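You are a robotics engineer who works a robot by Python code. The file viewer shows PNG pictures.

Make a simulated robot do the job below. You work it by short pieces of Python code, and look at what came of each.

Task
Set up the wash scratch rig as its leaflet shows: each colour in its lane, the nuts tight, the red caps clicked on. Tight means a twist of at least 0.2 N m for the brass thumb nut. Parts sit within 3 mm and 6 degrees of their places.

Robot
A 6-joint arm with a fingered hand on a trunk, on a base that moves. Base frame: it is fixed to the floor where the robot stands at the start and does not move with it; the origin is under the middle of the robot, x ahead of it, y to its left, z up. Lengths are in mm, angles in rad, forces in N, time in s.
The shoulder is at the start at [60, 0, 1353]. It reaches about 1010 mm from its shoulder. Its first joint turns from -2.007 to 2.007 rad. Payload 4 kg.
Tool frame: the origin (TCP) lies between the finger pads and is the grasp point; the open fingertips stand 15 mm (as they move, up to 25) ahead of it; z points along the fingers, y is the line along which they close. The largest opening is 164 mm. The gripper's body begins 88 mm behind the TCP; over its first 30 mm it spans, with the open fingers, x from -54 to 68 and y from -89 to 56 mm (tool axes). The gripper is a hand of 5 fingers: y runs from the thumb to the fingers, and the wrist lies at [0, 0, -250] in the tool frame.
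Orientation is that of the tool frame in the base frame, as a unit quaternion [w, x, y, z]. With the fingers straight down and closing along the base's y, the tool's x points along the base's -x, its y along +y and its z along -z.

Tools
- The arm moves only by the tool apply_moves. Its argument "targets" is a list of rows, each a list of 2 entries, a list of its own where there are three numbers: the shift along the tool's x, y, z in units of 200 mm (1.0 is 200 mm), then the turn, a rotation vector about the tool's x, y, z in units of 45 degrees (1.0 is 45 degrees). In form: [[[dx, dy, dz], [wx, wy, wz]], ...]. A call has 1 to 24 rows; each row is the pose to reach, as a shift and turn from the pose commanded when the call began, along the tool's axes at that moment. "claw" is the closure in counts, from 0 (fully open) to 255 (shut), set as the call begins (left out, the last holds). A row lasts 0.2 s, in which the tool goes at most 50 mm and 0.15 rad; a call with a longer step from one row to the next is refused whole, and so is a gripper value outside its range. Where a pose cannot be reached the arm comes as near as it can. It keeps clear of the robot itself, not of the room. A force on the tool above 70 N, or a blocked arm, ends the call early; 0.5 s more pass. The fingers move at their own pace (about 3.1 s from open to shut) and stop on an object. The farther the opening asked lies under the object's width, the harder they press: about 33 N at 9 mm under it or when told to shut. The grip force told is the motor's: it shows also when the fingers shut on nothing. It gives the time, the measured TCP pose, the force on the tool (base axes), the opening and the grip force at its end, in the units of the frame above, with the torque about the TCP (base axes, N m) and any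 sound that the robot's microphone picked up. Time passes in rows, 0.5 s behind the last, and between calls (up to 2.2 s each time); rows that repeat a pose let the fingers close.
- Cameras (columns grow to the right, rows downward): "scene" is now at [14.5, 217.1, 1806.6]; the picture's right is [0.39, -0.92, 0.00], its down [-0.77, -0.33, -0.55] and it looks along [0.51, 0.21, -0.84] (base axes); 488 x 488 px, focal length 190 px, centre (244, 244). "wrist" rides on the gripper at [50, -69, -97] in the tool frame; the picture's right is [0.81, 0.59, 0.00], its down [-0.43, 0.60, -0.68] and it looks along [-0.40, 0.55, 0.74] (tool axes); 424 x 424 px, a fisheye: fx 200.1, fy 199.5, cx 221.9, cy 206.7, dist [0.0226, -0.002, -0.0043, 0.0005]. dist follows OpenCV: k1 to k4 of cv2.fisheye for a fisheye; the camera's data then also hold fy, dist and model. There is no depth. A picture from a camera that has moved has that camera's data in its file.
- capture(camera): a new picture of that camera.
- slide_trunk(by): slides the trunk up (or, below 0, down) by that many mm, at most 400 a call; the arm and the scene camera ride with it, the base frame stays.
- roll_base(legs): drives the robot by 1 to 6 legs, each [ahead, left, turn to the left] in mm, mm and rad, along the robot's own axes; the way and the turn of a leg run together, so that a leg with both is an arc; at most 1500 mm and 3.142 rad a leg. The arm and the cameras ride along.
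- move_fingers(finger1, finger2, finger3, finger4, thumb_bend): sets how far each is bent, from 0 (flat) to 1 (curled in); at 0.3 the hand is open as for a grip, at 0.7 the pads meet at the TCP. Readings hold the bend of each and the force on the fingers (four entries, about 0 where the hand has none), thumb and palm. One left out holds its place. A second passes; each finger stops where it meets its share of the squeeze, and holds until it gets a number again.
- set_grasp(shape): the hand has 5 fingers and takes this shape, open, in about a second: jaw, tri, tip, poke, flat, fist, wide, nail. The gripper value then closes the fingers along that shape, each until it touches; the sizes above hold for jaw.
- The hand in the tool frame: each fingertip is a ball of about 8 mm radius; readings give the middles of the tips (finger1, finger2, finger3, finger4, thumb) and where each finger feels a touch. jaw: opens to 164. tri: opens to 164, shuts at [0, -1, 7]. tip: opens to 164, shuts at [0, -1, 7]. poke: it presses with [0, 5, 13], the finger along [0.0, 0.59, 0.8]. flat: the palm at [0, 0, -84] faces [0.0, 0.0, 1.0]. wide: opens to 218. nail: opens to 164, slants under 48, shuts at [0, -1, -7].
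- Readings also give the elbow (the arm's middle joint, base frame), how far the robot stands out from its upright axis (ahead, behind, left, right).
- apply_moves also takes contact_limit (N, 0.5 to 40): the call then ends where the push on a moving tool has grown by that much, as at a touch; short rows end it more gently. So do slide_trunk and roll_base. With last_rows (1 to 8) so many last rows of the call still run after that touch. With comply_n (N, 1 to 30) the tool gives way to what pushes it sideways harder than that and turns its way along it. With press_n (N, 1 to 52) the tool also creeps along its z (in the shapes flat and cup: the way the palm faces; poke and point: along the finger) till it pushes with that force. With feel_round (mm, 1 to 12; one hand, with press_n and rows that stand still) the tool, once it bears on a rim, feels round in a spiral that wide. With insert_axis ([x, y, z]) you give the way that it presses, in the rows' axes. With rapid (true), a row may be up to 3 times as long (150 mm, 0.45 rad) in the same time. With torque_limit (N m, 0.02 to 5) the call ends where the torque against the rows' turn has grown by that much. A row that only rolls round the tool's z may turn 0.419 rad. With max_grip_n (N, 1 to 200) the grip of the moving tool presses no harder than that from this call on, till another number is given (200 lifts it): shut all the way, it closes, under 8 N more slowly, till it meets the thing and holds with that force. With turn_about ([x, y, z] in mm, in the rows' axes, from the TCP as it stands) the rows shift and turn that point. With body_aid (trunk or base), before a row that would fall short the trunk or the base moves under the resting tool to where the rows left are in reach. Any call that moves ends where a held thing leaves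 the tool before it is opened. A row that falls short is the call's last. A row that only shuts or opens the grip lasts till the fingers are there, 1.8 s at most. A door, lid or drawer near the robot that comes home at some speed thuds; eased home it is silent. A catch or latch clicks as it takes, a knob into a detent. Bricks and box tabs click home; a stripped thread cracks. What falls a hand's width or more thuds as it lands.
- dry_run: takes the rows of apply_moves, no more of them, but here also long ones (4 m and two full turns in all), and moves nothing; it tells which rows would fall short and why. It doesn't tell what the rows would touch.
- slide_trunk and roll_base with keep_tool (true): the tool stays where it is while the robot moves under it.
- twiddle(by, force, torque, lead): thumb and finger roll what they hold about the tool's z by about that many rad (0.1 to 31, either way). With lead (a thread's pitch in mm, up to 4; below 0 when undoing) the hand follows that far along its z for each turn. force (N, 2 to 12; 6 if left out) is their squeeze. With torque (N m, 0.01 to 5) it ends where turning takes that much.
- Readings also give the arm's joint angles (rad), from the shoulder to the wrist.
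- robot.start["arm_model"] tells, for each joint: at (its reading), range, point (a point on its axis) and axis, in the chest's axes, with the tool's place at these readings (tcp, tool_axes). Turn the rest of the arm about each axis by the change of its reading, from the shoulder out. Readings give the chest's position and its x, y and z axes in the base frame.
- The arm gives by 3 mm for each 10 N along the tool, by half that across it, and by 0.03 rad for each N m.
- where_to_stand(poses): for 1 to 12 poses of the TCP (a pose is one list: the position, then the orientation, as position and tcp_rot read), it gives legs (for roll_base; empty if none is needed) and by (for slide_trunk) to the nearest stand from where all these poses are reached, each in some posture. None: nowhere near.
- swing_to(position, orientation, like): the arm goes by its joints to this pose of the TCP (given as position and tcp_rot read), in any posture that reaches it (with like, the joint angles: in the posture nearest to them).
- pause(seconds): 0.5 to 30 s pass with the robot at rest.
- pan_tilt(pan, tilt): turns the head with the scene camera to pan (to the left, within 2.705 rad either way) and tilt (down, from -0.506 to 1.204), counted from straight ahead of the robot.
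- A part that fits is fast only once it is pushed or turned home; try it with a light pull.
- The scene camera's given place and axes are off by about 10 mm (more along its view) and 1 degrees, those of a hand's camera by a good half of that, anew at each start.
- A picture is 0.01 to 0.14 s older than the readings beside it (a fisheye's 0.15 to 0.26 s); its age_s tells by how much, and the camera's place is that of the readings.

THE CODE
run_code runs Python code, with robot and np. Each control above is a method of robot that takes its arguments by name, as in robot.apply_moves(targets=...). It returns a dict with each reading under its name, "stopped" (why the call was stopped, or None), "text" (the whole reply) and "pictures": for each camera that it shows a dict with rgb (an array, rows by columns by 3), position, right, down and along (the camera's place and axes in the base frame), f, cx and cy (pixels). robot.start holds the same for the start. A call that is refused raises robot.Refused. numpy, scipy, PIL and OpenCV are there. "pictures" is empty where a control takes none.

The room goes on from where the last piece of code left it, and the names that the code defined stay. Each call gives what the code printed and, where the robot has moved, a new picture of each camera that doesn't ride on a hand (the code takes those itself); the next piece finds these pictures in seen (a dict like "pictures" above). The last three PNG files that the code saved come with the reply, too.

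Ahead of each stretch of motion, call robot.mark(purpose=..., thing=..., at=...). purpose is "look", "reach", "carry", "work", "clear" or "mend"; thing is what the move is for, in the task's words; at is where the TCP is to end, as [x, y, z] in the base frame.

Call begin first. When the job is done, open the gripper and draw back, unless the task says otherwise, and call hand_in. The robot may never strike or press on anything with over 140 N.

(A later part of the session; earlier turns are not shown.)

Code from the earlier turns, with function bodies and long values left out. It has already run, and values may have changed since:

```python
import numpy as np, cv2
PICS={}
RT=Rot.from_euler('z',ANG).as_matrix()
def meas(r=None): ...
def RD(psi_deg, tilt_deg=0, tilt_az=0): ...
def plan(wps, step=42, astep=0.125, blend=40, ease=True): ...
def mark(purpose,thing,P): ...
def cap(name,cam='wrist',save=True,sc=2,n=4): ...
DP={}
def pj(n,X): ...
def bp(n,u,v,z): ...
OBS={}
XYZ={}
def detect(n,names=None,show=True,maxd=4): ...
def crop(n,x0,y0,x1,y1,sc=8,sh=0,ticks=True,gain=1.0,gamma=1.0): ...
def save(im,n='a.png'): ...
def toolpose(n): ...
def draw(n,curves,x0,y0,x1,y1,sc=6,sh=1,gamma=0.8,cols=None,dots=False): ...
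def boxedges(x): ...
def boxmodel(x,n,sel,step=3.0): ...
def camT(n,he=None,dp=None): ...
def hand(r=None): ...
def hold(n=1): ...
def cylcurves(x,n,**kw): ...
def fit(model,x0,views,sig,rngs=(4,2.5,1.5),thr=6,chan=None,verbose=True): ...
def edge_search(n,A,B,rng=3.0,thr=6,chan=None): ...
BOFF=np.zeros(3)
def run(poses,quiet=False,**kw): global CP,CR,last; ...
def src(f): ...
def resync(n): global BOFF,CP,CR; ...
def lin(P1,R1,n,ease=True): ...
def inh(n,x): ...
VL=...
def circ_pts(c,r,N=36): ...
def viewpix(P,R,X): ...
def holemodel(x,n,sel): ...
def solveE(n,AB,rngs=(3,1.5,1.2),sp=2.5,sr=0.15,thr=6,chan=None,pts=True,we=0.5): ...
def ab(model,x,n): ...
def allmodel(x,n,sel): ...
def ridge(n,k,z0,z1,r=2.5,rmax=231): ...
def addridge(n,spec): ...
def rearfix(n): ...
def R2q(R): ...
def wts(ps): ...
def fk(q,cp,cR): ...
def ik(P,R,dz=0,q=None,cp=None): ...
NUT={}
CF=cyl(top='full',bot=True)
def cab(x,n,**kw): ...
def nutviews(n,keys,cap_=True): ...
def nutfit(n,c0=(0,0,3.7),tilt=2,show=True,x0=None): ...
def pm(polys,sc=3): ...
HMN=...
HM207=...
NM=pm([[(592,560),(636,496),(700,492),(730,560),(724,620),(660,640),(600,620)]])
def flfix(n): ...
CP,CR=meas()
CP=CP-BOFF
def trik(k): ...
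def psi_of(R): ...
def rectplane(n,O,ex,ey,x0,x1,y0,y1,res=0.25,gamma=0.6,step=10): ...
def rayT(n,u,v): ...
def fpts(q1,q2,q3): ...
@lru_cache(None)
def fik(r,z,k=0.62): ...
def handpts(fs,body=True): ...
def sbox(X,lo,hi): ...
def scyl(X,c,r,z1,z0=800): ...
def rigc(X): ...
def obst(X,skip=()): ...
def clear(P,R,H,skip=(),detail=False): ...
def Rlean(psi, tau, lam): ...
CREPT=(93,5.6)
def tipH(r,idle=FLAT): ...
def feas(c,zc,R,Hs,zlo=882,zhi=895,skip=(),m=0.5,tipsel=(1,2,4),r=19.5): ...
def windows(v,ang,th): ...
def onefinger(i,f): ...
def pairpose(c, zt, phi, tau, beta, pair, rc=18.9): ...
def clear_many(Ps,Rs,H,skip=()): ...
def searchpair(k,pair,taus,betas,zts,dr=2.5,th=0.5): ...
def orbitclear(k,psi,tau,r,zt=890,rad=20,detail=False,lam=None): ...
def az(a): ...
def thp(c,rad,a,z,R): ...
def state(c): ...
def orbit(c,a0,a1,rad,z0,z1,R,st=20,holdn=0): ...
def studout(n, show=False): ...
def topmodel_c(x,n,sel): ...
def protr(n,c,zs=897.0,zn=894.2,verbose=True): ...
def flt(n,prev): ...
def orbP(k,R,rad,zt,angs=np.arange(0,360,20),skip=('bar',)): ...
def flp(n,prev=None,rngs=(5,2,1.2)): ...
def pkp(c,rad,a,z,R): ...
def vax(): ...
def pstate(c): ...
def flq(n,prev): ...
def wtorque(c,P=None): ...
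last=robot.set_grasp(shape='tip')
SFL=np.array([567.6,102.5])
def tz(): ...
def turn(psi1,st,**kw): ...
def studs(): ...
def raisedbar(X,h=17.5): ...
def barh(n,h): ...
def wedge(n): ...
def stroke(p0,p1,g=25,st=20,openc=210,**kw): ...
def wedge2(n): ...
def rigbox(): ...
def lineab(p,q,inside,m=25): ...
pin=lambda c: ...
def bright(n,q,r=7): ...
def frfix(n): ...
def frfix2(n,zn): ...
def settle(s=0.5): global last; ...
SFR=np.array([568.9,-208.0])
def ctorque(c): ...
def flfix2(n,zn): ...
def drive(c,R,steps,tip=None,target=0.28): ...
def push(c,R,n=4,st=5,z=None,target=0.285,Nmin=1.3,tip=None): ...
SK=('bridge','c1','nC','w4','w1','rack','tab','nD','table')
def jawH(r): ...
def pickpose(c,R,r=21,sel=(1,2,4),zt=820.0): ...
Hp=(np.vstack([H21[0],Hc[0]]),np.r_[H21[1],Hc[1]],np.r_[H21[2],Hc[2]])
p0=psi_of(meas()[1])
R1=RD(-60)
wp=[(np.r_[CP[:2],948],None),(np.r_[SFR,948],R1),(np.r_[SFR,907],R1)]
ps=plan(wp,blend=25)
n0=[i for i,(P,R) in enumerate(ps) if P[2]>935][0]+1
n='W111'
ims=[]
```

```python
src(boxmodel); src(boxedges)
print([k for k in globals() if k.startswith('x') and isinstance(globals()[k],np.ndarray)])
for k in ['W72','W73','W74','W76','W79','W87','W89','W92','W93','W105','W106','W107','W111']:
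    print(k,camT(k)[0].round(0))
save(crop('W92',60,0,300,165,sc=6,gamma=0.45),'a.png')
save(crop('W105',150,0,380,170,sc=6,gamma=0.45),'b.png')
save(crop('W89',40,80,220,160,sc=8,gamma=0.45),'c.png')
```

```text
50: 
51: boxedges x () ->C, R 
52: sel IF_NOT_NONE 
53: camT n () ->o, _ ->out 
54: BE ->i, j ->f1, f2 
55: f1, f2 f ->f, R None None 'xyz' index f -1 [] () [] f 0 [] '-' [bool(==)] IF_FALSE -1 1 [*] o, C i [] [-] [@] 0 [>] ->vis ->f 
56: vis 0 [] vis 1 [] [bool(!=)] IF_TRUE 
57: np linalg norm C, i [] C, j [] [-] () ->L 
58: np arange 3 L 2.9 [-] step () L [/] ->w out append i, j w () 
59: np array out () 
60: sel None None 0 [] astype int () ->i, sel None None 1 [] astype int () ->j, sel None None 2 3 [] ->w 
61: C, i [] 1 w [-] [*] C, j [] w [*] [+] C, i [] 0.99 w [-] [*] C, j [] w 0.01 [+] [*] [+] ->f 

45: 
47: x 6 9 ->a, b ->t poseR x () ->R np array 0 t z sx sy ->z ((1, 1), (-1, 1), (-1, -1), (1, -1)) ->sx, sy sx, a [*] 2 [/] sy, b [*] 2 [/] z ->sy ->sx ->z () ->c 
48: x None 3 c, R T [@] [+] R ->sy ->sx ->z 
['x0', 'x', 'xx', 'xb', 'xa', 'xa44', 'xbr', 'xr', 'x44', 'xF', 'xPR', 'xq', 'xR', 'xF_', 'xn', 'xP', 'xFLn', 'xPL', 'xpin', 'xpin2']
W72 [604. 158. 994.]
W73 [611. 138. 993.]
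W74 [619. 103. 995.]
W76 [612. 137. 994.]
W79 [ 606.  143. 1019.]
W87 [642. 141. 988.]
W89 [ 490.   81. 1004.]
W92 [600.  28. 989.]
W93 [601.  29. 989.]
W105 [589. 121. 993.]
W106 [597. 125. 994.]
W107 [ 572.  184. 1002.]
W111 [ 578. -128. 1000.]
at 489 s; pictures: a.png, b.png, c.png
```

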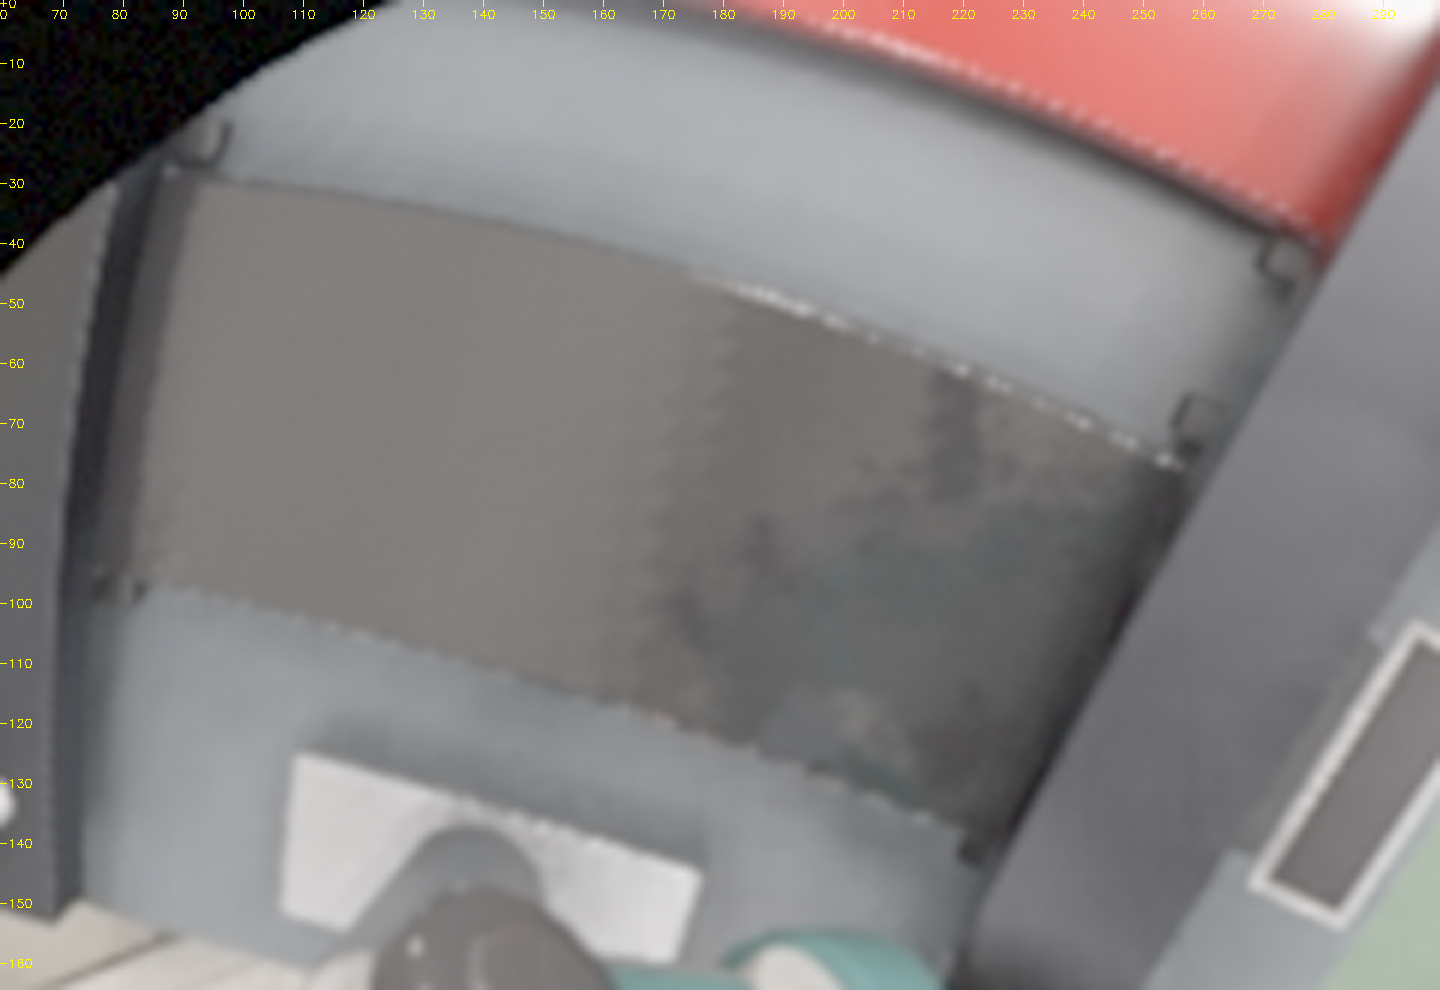

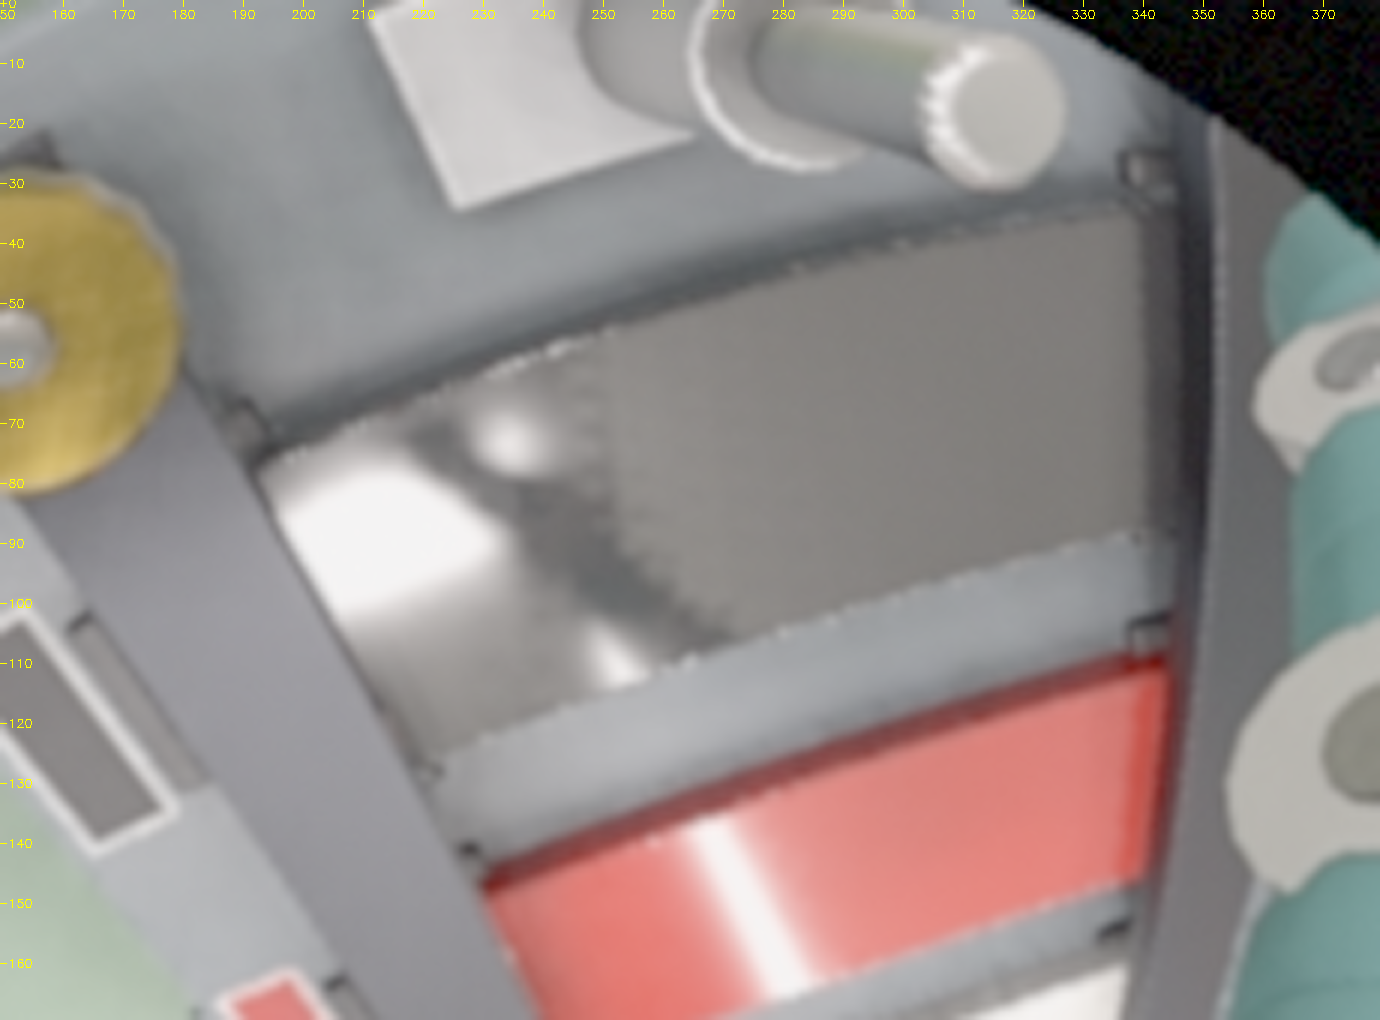

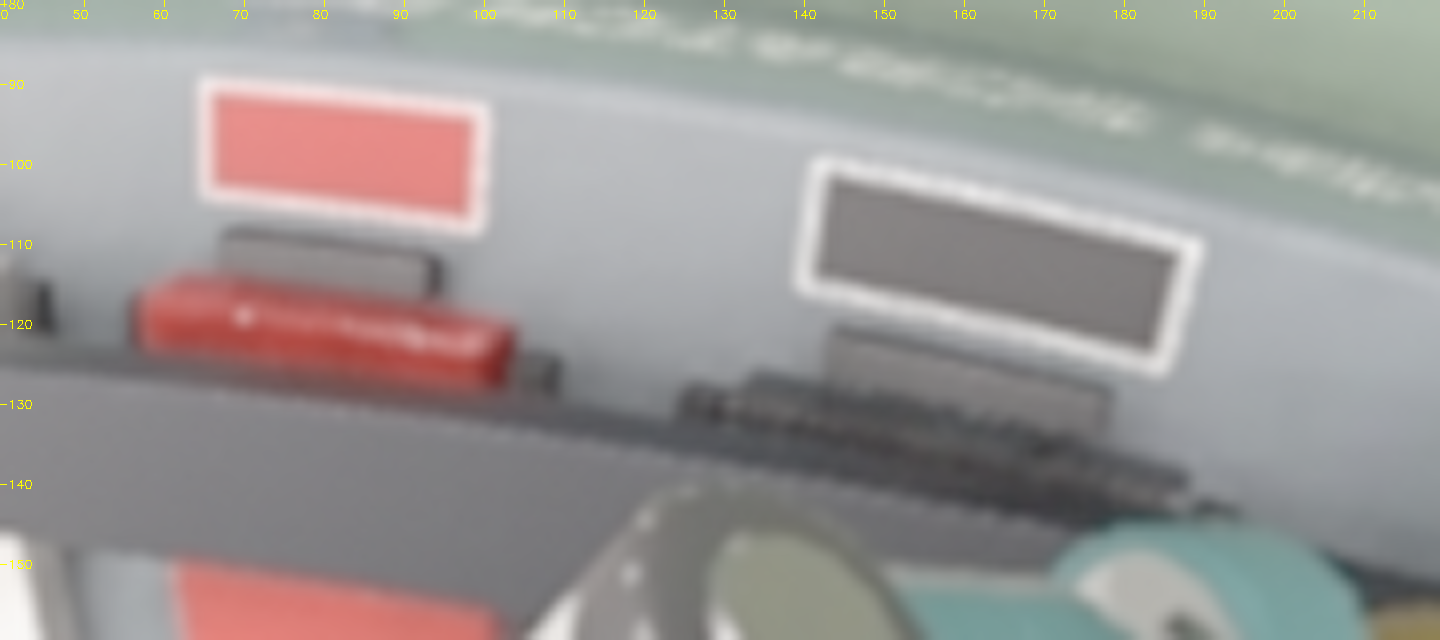

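```python
def vedge(n,v0,u0,u1,z=873,rng=2.5,chan=None,thr=5):
    u=np.linspace(u0,u1,30); A=np.c_[u,v0+0.008*(u-630),np.full(30,z)]; B=A+[1,0.008,0]
    m=PICS[n].get('mask'); PICS[n]['mask']=None
    e,nn,ok=edge_search(n,A,B,rng,thr,chan); PICS[n]['mask']=m
    if ok.sum()<8: return None
    Q=np.array([bp(n,*q,z) for q in e[ok]]); vv=Q[:,1]-0.008*(Q[:,0]-630); return np.median(vv),np.std(vv),camT(n)[0]
def solveedge(v0,views,u0=585,u1=680,chan=None):
    A=[];b=[]
    for n in views:
        r=vedge(n,v0,u0,u1,chan=chan)
        if r is None: continue
        o=r[2]; s=(o[1]-r[0])/(o[2]-873); A.append([1,-s]); b.append(r[0]); print('  ',n,round(r[0],2),round(r[1],2),'slope',round(s,2))
    s=np.linalg.lstsq(np.array(A),np.array(b),rcond=None)[0]; print(v0,'-> v %.2f z %.2f'%(s[0],873+s[1]))
solveedge(30.3,['W72','W73','W74','W76','W105','W106','W92','W93'],600,675)
solveedge(75.3,['W92','W93','W74'],590,675)
solveedge(-39.7,['W72','W73','W74','W76','W105','W106'],590,675)
solveedge(5.3,['W92','W93'],585,620)
solveedge(-109.7,['W72','W73','W74','W76','W105','W106','W111'],585,640)
solveedge(-179.7,['W74','W105','W106','W111','W97','W98'],585,640)
solveedge(-134.7,['W111','W97','W98'],585,640)
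```

```text
W72 32.81 0.31 slope 1.04
   W74 31.43 0.22 slope 0.59
   W105 31.95 0.24 slope 0.74
   W106 32.04 0.24 slope 0.77
   W92 31.56 0.14 slope -0.03
   W93 31.49 0.5 slope -0.02
30.3 -> v 31.41 z 872.09
   W92 75.8 0.28 slope -0.41
   W93 75.38 0.34 slope -0.4
   W74 75.34 0.65 slope 0.23
75.3 -> v 75.43 z 873.41
   W72 -37.51 1.01 slope 1.62
   W73 -35.75 0.29 slope 1.44
   W74 -37.82 0.54 slope 1.15
   W76 -35.77 0.33 slope 1.43
   W105 -37.83 0.81 slope 1.33
   W106 -37.78 0.81 slope 1.35
-39.7 -> v -40.27 z 870.69
   W92 6.61 0.04 slope 0.18
   W93 6.67 0.04 slope 0.19
5.3 -> v 5.77 z 868.37
   W72 -107.49 0.4 slope 2.2
   W73 -104.31 0.23 slope 2.01
   W74 -108.48 0.21 slope 1.73
   W76 -104.38 0.28 slope 2.0
   W105 -107.96 0.42 slope 1.91
   W106 -107.92 0.36 slope 1.93
   W111 -110.25 0.11 slope -0.14
-109.7 -> v -110.16 z 871.25
   W74 -186.07 4.67 slope 2.36
   W105 -185.46 5.21 slope 2.56
   W106 -185.28 5.36 slope 2.57
   W111 -179.75 0.37 slope 0.41
   W97 -180.18 0.26 slope 0.17
   W98 -180.04 0.31 slope 0.14
-179.7 -> v -179.45 z 875.44
   W111 -135.33 0.27 slope 0.06
   W97 -135.12 0.47 slope -0.15
   W98 -134.9 0.73 slope -0.19
-134.7 -> v -135.26 z 874.46
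at 489 s; pictures: none, as the robot has not moved
```

```python
n='W111'; resync(n); SFR=np.array([569.3,-208.4])
PF=np.r_[SFR,896.0]
run(lin(PF,R1,3),quiet=True)
run(hold(3),claw=255,max_grip_n=32); hand(); p0=psi_of(meas()[1])
for i in range(7):
    turn(psi_of(CR)-5,2.5,quiet=True); mp=meas()[0]-BOFF
    print(round(psi_of(meas()[1])-p0,1),tz(),round(wtorque(SFR),3),(mp[:2]-SFR).round(1),(RT.T@np.array(last['ft_force'])).round(1),last.get('sound'))
    if tz()>0.32: break
```

```text
resync [ 566.42 -208.52  905.44] BOFF [ 0.09  0.52 -0.14]
t 491.3  pos [ 569.52 -208.03  895.2 ] err [ 0.22  0.37 -0.8 ] rerr [ 0.11 -0.    0.02] F [ 0.83  2.18 -0.3 ] Tq [-0.03 -0.02  0.01] w 24.4 gf 31.6
   ['mean force: [-0.65, 0.16, 0.82]', 'touch: [-, [8.1, 9.8, 6.2], [-9.8, 9.4, 9.2], -, [-0.2, -14.9, 5.2]]']
tips [[101.9, -33.6, -1.4], [10.4, 15.0, 6.2], [-10.2, 15.0, 6.5], [-101.2, -32.2, -3.4], [0.0, -17.5, 4.0]] bend [0.16, 0.66, 0.65, 0.15, 0.64] ff [0.0, 16.4, 16.3, 0.0, 29.7, 0.0]
-4.6 0.12 0.12 [-0.2 -0.3] [-0.8 -1.5 -1. ] None
-9.5 0.34 0.335 [1.9 0.1] [-0.2 -2.5  0.4] None
at 493 s; pictures: scene
```

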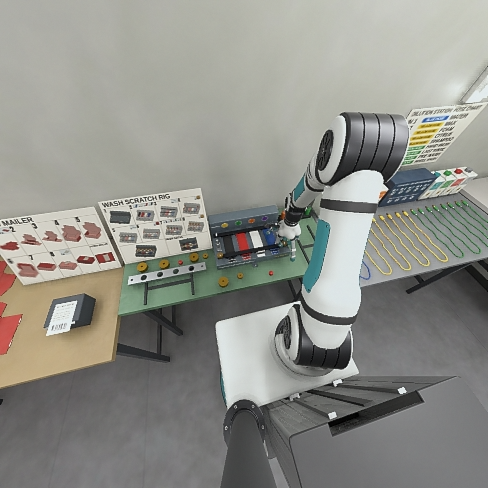

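```python
cC=NUT['nC'][:2]
out=[]
for psi in range(-40,41,4):
    R=Rlean(psi,6,psi+194); P,dh=pickpose(cC,R,r=19)
    out.append((round(float(clear(P,R,Hp,skip=('nC','table'))),1),psi,round(dh,1),clear(P,R,Hp,skip=('nC','table'),detail=8),clear(P,R,tipH(18.7,CREPT),skip=('nC',),detail=4)))
for o in out: print(o)
```

```text
(2.6, -40, np.float64(3.8), {'deck': (2.6, 'f2M')}, {'table': (-1.4, 'f4D')})
(2.6, -36, np.float64(3.8), {'deck': (2.6, 'f2M')}, {'table': (-1.4, 'f4D')})
(2.7, -32, np.float64(3.8), {'deck': (2.7, 'f2M')}, {'table': (-1.4, 'f4D')})
(3.1, -28, np.float64(3.8), {'deck': (3.1, 'f2M')}, {'table': (-1.4, 'f4D'), 'w4': (0.2, 'f1D')})
(3.7, -24, np.float64(3.8), {'deck': (3.7, 'f2M'), 'w4': (3.8, 'f1D')}, {'table': (-1.4, 'f4D'), 'w4': (-5.0, 'f1D')})
(-0.7, -20, np.float64(3.8), {'deck': (4.4, 'f2M'), 'w4': (-0.7, 'f1D')}, {'table': (-1.4, 'f4D'), 'w4': (-9.7, 'f1D')})
(-4.4, -16, np.float64(3.8), {'deck': (5.4, 'f2M'), 'w4': (-4.4, 'f1D')}, {'table': (-1.4, 'f4D'), 'w4': (-13.9, 'f1D')})
(-6.6, -12, np.float64(3.8), {'deck': (6.5, 'f2M'), 'w4': (-6.6, 'f1D')}, {'table': (-1.4, 'f4D'), 'w4': (-16.5, 'f1D')})
(-7.0, -8, np.float64(3.8), {'deck': (7.9, 'f2M'), 'w4': (-7.0, 'f1D')}, {'table': (-1.4, 'f4D'), 'w4': (-16.5, 'f1D')})
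(-6.6, -4, np.float64(3.8), {'w4': (-6.6, 'f1D')}, {'table': (-1.4, 'f4D'), 'w4': (-16.5, 'f1D')})
(-4.5, 0, np.float64(3.8), {'w4': (-4.5, 'f1D')}, {'table': (-1.4, 'f4D'), 'w4': (-15.3, 'f1D')})
(-0.9, 4, np.float64(3.8), {'w4': (-0.9, 'f1D')}, {'table': (-1.4, 'f4D'), 'w4': (-10.8, 'f1D')})
(3.6, 8, np.float64(3.8), {'deck': (7.4, 'f3M'), 'w4': (3.6, 'f1D')}, {'table': (-1.4, 'f4D'), 'w4': (-5.5, 'f1D')})
(5.8, 12, np.float64(3.8), {'deck': (5.8, 'f3M')}, {'table': (-1.4, 'f4D'), 'w4': (0.2, 'f1D')})
(4.5, 16, np.float64(3.8), {'deck': (4.5, 'f3M')}, {'table': (-1.4, 'f4D')})
(3.3, 20, np.float64(3.8), {'deck': (3.3, 'f3M')}, {'table': (-1.4, 'f4D')})
(2.4, 24, np.float64(3.8), {'deck': (2.4, 'f3M')}, {'table': (-1.4, 'f4D')})
(1.7, 28, np.float64(3.8), {'deck': (1.7, 'f3M'), 'tab': (5.1, 'f4D')}, {'deck': (3.5, 'f3M'), 'table': (-1.4, 'f4D'), 'tab': (2.0, 'f4D')})
(0.9, 32, np.float64(3.8), {'deck': (1.2, 'f3M'), 'tab': (0.9, 'f4D')}, {'deck': (3.0, 'f3M'), 'table': (-1.4, 'f4D'), 'tab': (-4.4, 'f4D')})
(-0.3, 36, np.float64(3.8), {'deck': (0.9, 'f3M'), 'tab': (-0.3, 'f4D')}, {'deck': (2.7, 'f3M'), 'table': (-1.4, 'f4D'), 'tab': (-9.9, 'f4D')})
(-1.0, 40, np.float64(3.8), {'deck': (0.8, 'f3M'), 'tab': (-1.0, 'f4D')}, {'deck': (2.6, 'f3M'), 'table': (-1.4, 'f4D'), 'tab': (-9.9, 'f4D')})
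at 493 s; pictures: none, as the robot has not moved
```

```python
mark('clear','brass thumb nut',np.r_[SFR,945])
run(hold(2),claw=207,max_grip_n=10)
RC=Rlean(16,6,210); PC,dh=pickpose(cC,RC,r=19); print(PC)
wp=[(np.r_[CP[:2],945],None),(np.r_[485,-10,935],RC),(PC+[0,0,60],RC),(PC+[0,0,19],RC)]
ps=plan(wp,blend=25)
print(len(ps),[round(clear(P,R,tipH(23,CREPT),skip=('nutFL','nutFR'))) for P,R in ps])
n0=[i for i,(P,R) in enumerate(ps) if P[2]>930][0]+1
run(ps[:n0],quiet=True)
mark('reach','brass thumb nut',PC)
run(ps[n0:]); settle(); hand()
cap('W112',sc=3)
```

```text
t 494.5  pos [ 570.21 -207.05  895.7 ] err [ 0.91  1.35 -0.3 ] rerr [-0.08  0.35  0.27] F [-0.17 -0.48  0.8 ] Tq [-0.06  0.01  0.02] w 32.1 gf 0.0
   ['mean force: [-0.12, -1.15, -0.04]']
[475.85  27.78 837.09]
18 [16, 28, 30, 37, 48, 47, 47, 46, 47, 49, 52, 55, 58, 59, 51, 30, 14, 10]
t 499.0  pos [476.65  28.34 856.6 ] err [0.8  0.57 0.51] rerr [ 0.03  0.15 -0.02] F [-0.32 -0.74  1.3 ] Tq [0.01 0.   0.02] w 30.4 gf 0.0
tips [[113.0, -36.6, -10.6], [13.7, 19.5, 7.0], [-13.0, 18.8, 6.0], [-112.3, -37.2, -11.2], [-0.2, -22.5, 6.9]] bend [0.0, 0.63, 0.63, 0.0, 0.63] ff [0.1, 0.0, 0.0, 0.1, 0.1, 0.0]
at 500 s; pictures: scene, W112.png
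```

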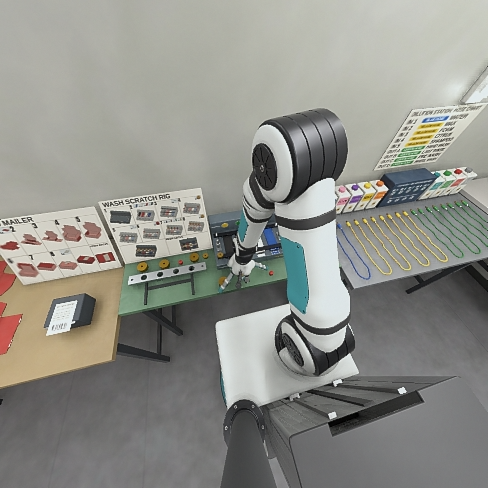

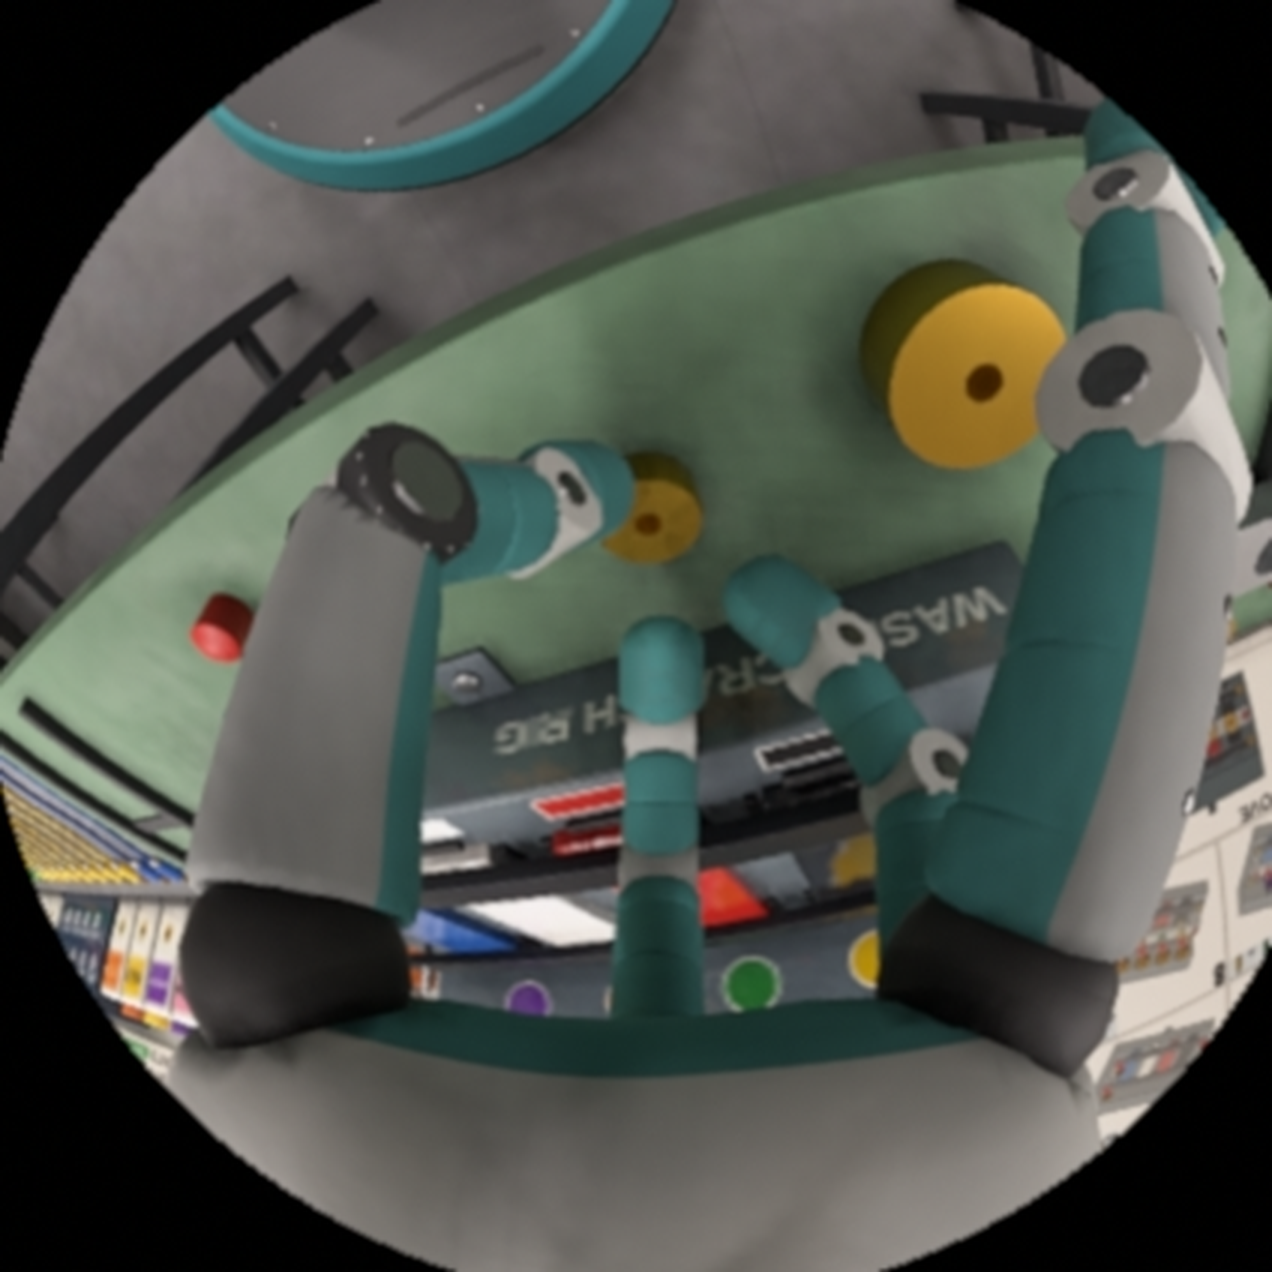

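```python
n='W112'; DP[n]=np.zeros(6); PICS[n]['mask']=HM207
print(detect(n,names=['w4','st1'],maxd=4))
OBS['bolt'][n]=np.array([155.5,226.5])
solveE(n,[cab(NUT['nC'],n,top='full',bot=True),cab(np.r_[XYZ['w4'][:2],839,22.5,19.5],n,top='full',bot=True)],rngs=(3,2,1.2))
x=fit(CF,np.r_[NUT['nC'][:3],12.8,12,0,0],[n],[2,2,0.7,0.05,0.1,0,0],rngs=(3,2,1.2),thr=5)
resync(n); PC,dh=pickpose(x[:2],RC,r=19,zt=x[2]-12); print(PC)
ps=[(np.r_[PC[:2],CP[2]-3],RC)]+[(np.r_[PC[:2],CP[2]-3-3.4*i],RC) for i in range(1,8)]
r=run(ps,contact_limit=4)
cap('W113',save=False); n='W113'; DP[n]=DP['W112'].copy(); PICS[n]['mask']=HMN
x=nutfit(n,c0=(0,0,6),tilt=0); hand()
```

```text
['st1', 'w4']
W112 TCP [476.6   28.67 856.35] rot [ 0.11  0.13 -0.08] off [0.74 0.89 0.26] sd [0.1  0.09 0.13] edges 345 0.17 {'st1': 0.3, 'bolt': 2.0, 'w4': 0.2}
x [476.63  27.68 830.77  12.77  12.05   0.     0.  ] sd [0.39 0.12 0.51 0.05 0.1  0.   0.  ] [('W112', 103, 0.2)]
resync [476.6   28.67 856.35] BOFF [-0.03 -0.27  0.45]
[476.07  27.35 835.87]
t 501.5 STOP pos [475.97  27.58 838.8 ] err [-0.1   0.23  0.45] rerr [-0.11  0.33 -0.02] F [ 0.24 -0.38  1.6 ] Tq [-0.    0.04 -0.04] w 31.0 gf 0.0
   ['touch: [-, -, -, -, [-4.8, -23.9, 14.9]]', "stopped in row 7: the force on the tool changed by as much as was asked; the commanded pose now lies on the row's line, as far along as the tool got"]
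x [476.33  28.46 832.8   12.69  12.07   0.     0.  ] sd [0.42 0.13 0.48 0.05 0.09 0.   0.  ] [('W113', 119, 0.17)]
  nut top in hand [ 0.33 -0.14  5.82] hole [476.36  28.4  832.8 ] bottom [476.33  28.46 820.8 ]
tips [[113.0, -36.6, -10.6], [13.7, 19.5, 7.0], [-13.0, 18.8, 6.0], [-112.3, -37.2, -11.2], [-0.3, -22.9, 6.3]] bend [0.0, 0.63, 0.63, 0.0, 0.62] ff [0.0, 0.1, 0.0, 0.0, 2.0, 0.0]
at 502 s; pictures: scene, a.png
```

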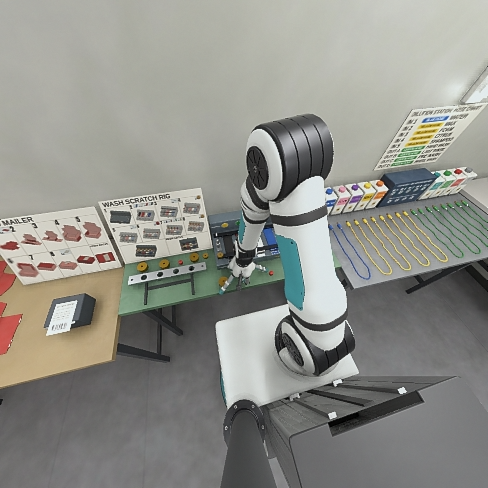

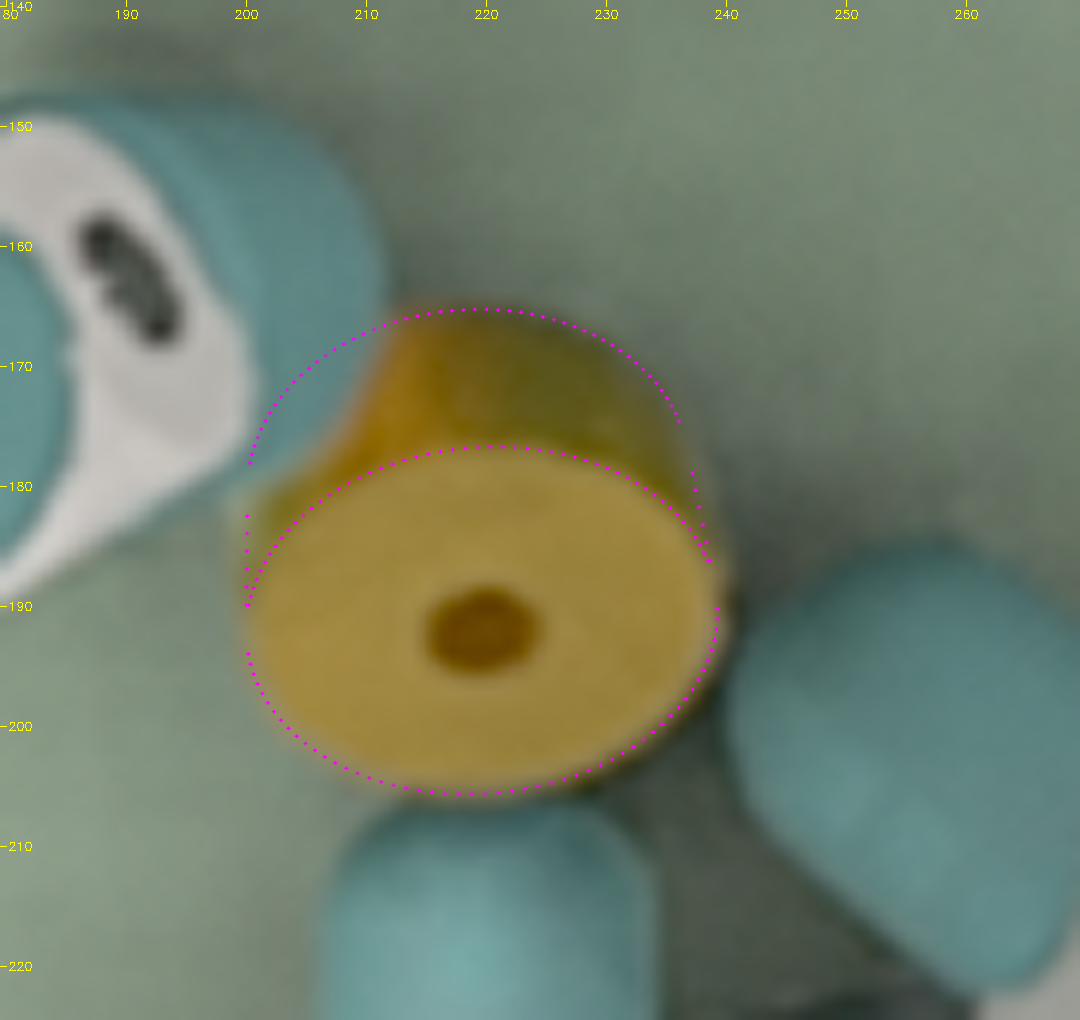

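```python
P0=CP+[0,0,-1.3]
run([(P0,CR)]*2,claw=255,max_grip_n=10)
tc=last.get('touch') or [None]*5
if last['gripper_width']>21 and sum(t is not None for t in tc)>=3:
    RL1=Rlean(-13,13,180); PRL=np.r_[VL['RL'],903.5]-RL1@np.array([0,0,6.2])
    mark('carry','brass thumb nut',PRL)
    wp=[(CP+[0,0,55],None),(np.r_[520,50,950],Rlean(0,10,190)),(PRL+[0,0,48],RL1),(PRL+[0,0,16],RL1)]
    ps=plan(wp,step=32,blend=20)
    print([round(clear(P,R,tipH(18.7,CREPT),skip=('table','nC'))) for P,R in ps])
    run(ps); settle()
cap('W114',sc=3); hand()
```

```text
t 502.4  pos [474.49  28.23 836.1 ] err [-1.57  0.88 -0.95] rerr [-0.02  0.4  -0.01] F [-0.82 -0.21  2.1 ] Tq [-0.05  0.1   0.01] w 25.9 gf 10.4
   ['touch: [-, [6.3, 11.3, 7.0], [-8.4, 10.7, 6.5], -, [-0.2, -15.2, 9.3]]']
[7, 21, 36, 48, 56, 52, 37, 20, 16, 15, 11, 3, 2]
t 505.5  pos [688.68 104.25 925.6 ] err [-1.22  1.08  0.06] rerr [-0.14  0.09  0.34] F [ 0.26 -0.15 -0.6 ] Tq [-0.06 -0.04 -0.02] w 25.2 gf 9.9
   ['touch: [-, [7.8, 10.5, 5.7], [-7.0, 12.0, 6.1], -, [1.1, -13.0, 6.0]]']
tips [[88.7, -29.0, 5.3], [12.2, 14.7, 5.8], [-11.1, 15.2, 6.2], [-93.5, -31.6, 4.0], [-0.1, -17.8, 4.8]] bend [0.27, 0.65, 0.65, 0.23, 0.64] ff [0.0, 5.9, 4.8, 0.1, 7.8, 0.0]
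at 506 s; pictures: scene, W114.png
```

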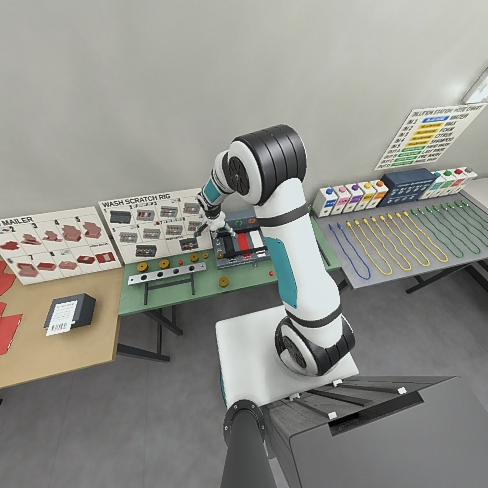

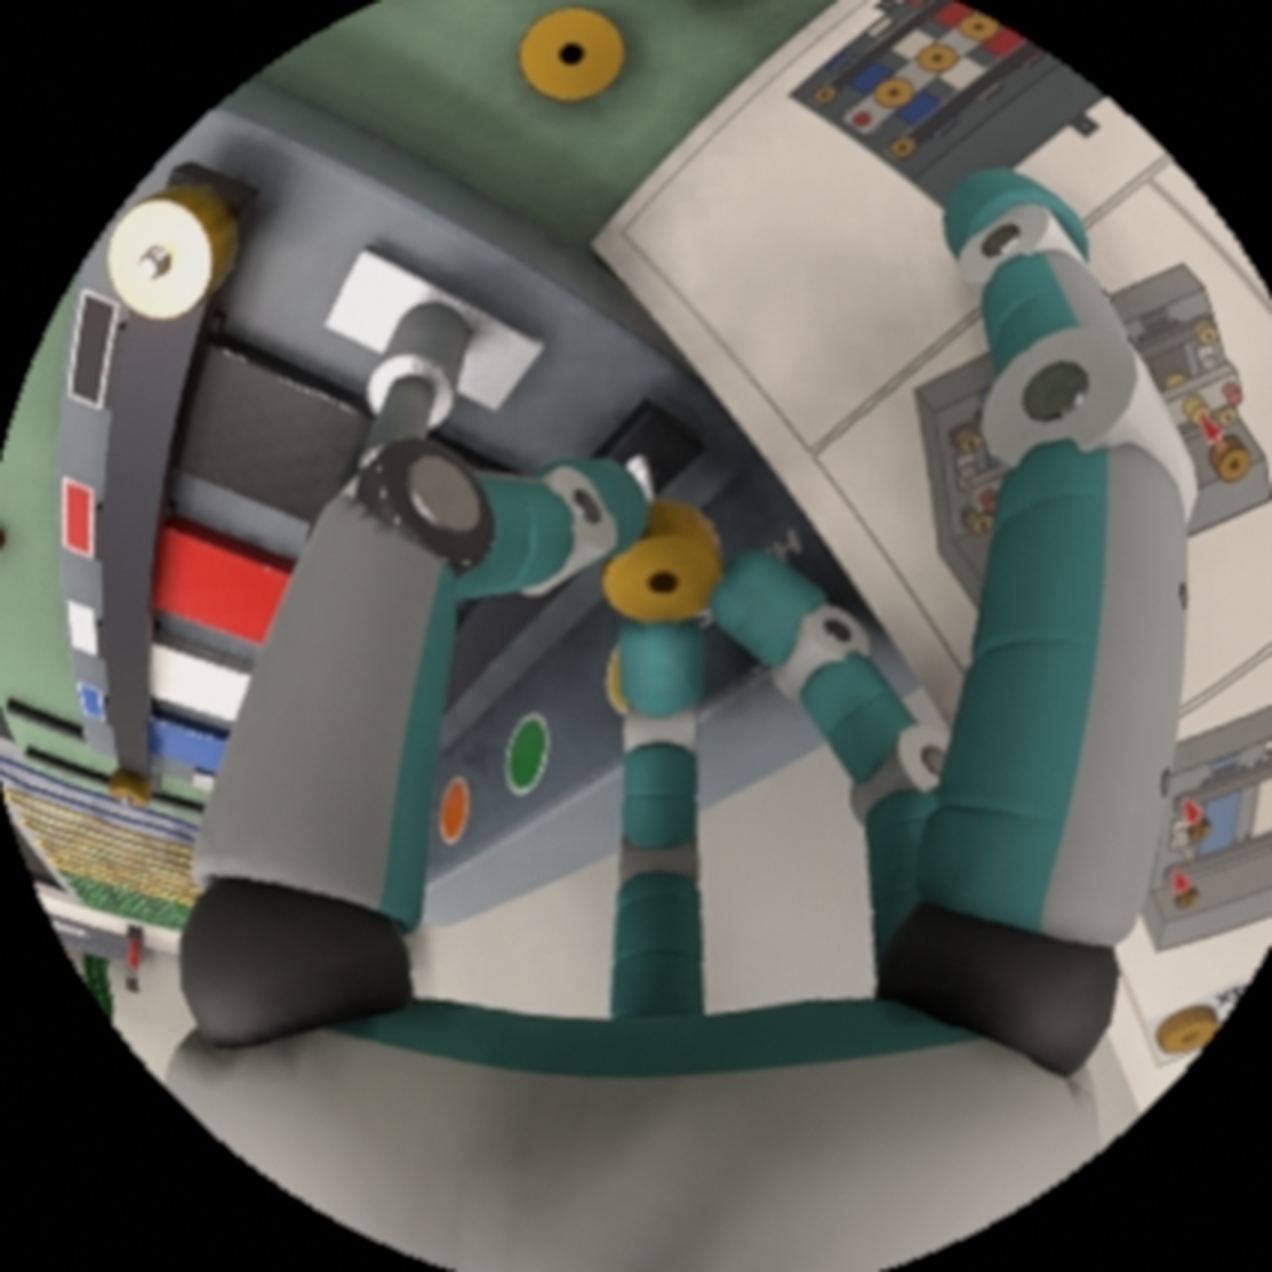

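```python
n='W114'; DP[n]=np.zeros(6); PICS[n]['mask']=NM
def rlfix(n):
    PICS[n]['mask']=NM
    print(detect(n,names=['nD','st1','st2','lab1'],maxd=4),end=' ')
    solveE(n,[circ_pts(np.r_[SFL,892.7],12.65,48),circ_pts(np.r_[629.4,102.5,898.5],8.8,24),circ_pts(np.r_[616.9,174.1,831.5],12.7,40)],rngs=(3,2,1.2))
rlfix(n)
PICS[n]['mask']=HMN
P,R=toolpose(n)
x=fit(CF,np.r_[P+R@[0.5,0,5],12.7,12,-7,0],[n],[2,2,2,0.05,0.1,4,4],rngs=(3,2,1.2),thr=5)
ax=np.array([np.tan(np.radians(x[5])),np.tan(np.radians(x[6])),1]);ax/=np.linalg.norm(ax)
NH=R.T@(x[:3]-P); NB=R.T@(x[:3]-12*ax-P); NA=R.T@ax; print('top',NH,'bottom',NB,x[:3]-12*ax)
save(draw(n,cylcurves(x,n,top='full',bot=True)+[np.array([[*VL['RL'],z] for z in (880.5,885,890,897)]),circ_pts(np.r_[VL['RL'],880.5],3.2,16)[0]],180,125,270,225,sc=12,gamma=0.6,dots=True),'a.png')
print(last.get('touch'))
```

```text
['st1', 'st2', 'lab1', 'nD'] W114 TCP [689.16 104.16 926.11] rot [-0.3   0.13  0.44] off [-0.74  1.    0.57] sd [0.11 0.12 0.16] edges 97 0.17 {'st1': 0.1, 'st2': 0.2, 'lab1': 0.5, 'nD': 0.2}
x [690.22 105.33 922.57  12.71  12.    -6.37  -0.32] sd [0.39 0.33 0.47 0.05 0.1  0.72 0.62] [('W114', 122, 0.18)]
top [ 1.2  -0.01  3.68] bottom [ 1.01 -1.36 15.61] [691.55 105.39 910.64]
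[None, [7.3, 10.5, 6.0], [-7.3, 11.5, 6.1], None, [0.4, -13.3, 6.3]]
at 506 s; pictures: a.png
```

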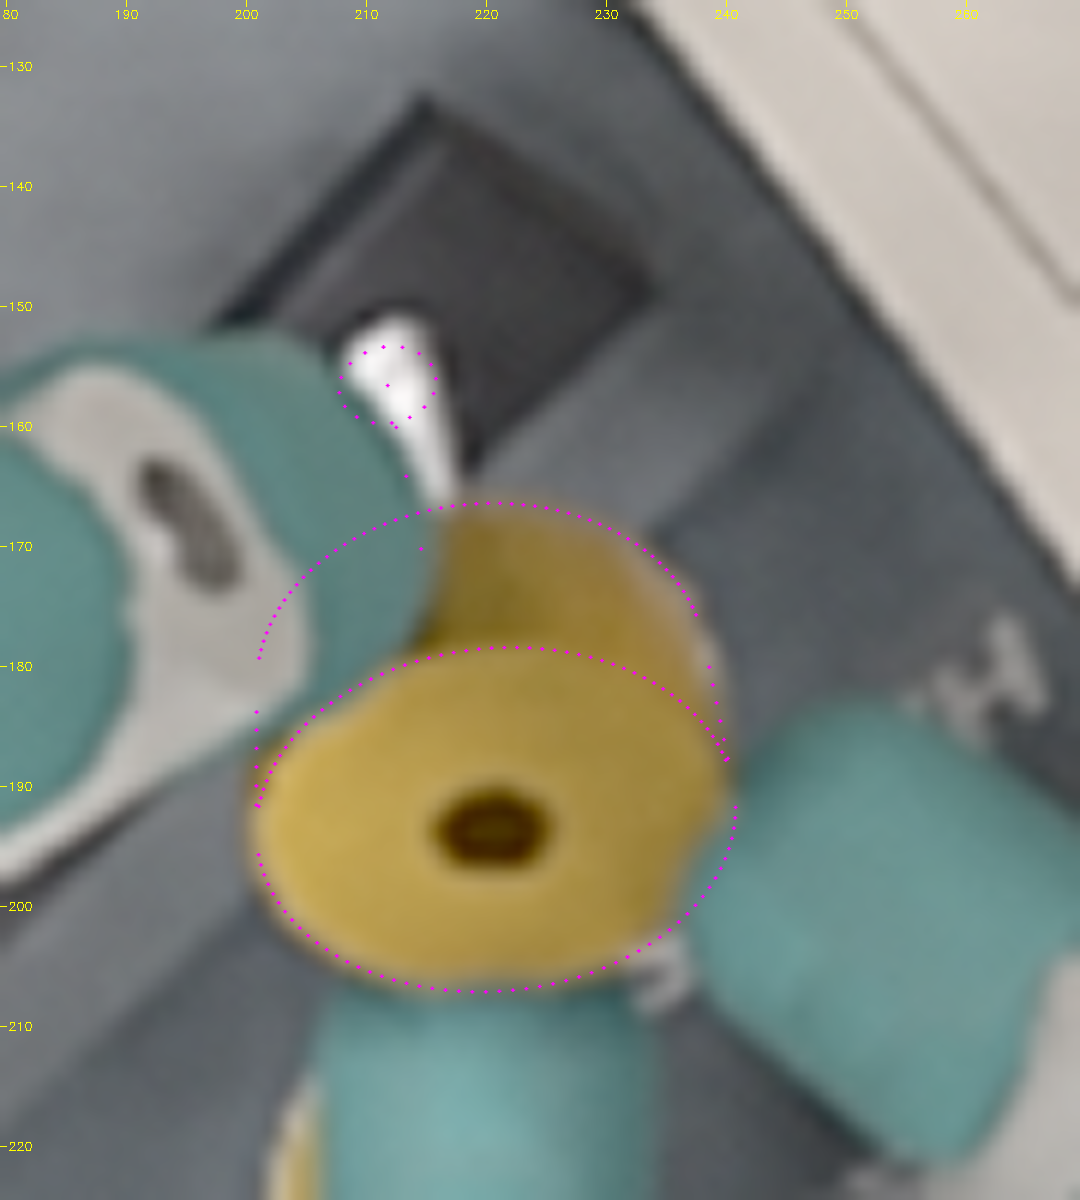

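```python
SRL=np.array([691.6,103.5]); resync(n)
def nowH(): return handpts([(np.hypot(t[0],t[1]),t[2]) for t in last['fingertips']])
Pend=np.r_[SRL,894]-CR@NB
print(Pend,clear(Pend,CR,nowH(),skip=SK+('studRL',),detail=5))
P1=np.r_[SRL,900]-CR@NB
run(lin(P1,CR,4),contact_limit=3); settle()
cap('W115',save=False); n='W115'; DP[n]=DP['W114'].copy(); rlfix(n)
P,R=toolpose(n); print('bottom',P+R@NB,last.get('touch'))
save(draw(n,[circ_pts(P+R@NH,12.7,40)[0],np.array([[*SRL,z] for z in (880.5,885,890,897)]),circ_pts(np.r_[SRL,880.5],3.2,16)[0]],180,125,270,225,sc=12,gamma=0.6,dots=True),'a.png')
```

```text
resync [689.16 104.16 926.11] BOFF [-0.6   0.27 -0.31]
[689.21 102.27 909.46] {'house': (-0.3, 'f2M'), 'post': (-1.7, 'thM'), 'leaf': (0.4, 'f2P')}
t 507.2  pos [688.79 102.67 915.  ] err [-0.41  0.4  -0.46] rerr [ 0.16 -0.03 -0.09] F [ 0.28 -0.51 -1.3 ] Tq [ 0.01  0.   -0.01] w 25.2 gf 9.7
   ['touch: [-, [8.2, 10.6, 5.9], [-7.4, 12.4, 5.8], -, [0.3, -11.9, 6.2]]']
['st1', 'st2', 'lab1', 'nD'] W115 TCP [689.17 101.63 915.02] rot [-0.04  0.04  0.  ] off [-0.03 -0.64 -0.45] sd [0.09 0.12 0.15] edges 82 0.17 {'st1': 0.1, 'st2': 0.2, 'lab1': 0.3, 'nD': 0.2}
bottom [691.56 102.84 899.55] [None, [8.0, 10.9, 6.0], [-6.9, 12.1, 6.1], None, [1.3, -12.7, 6.3]]
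at 508 s; pictures: scene, a.png
```

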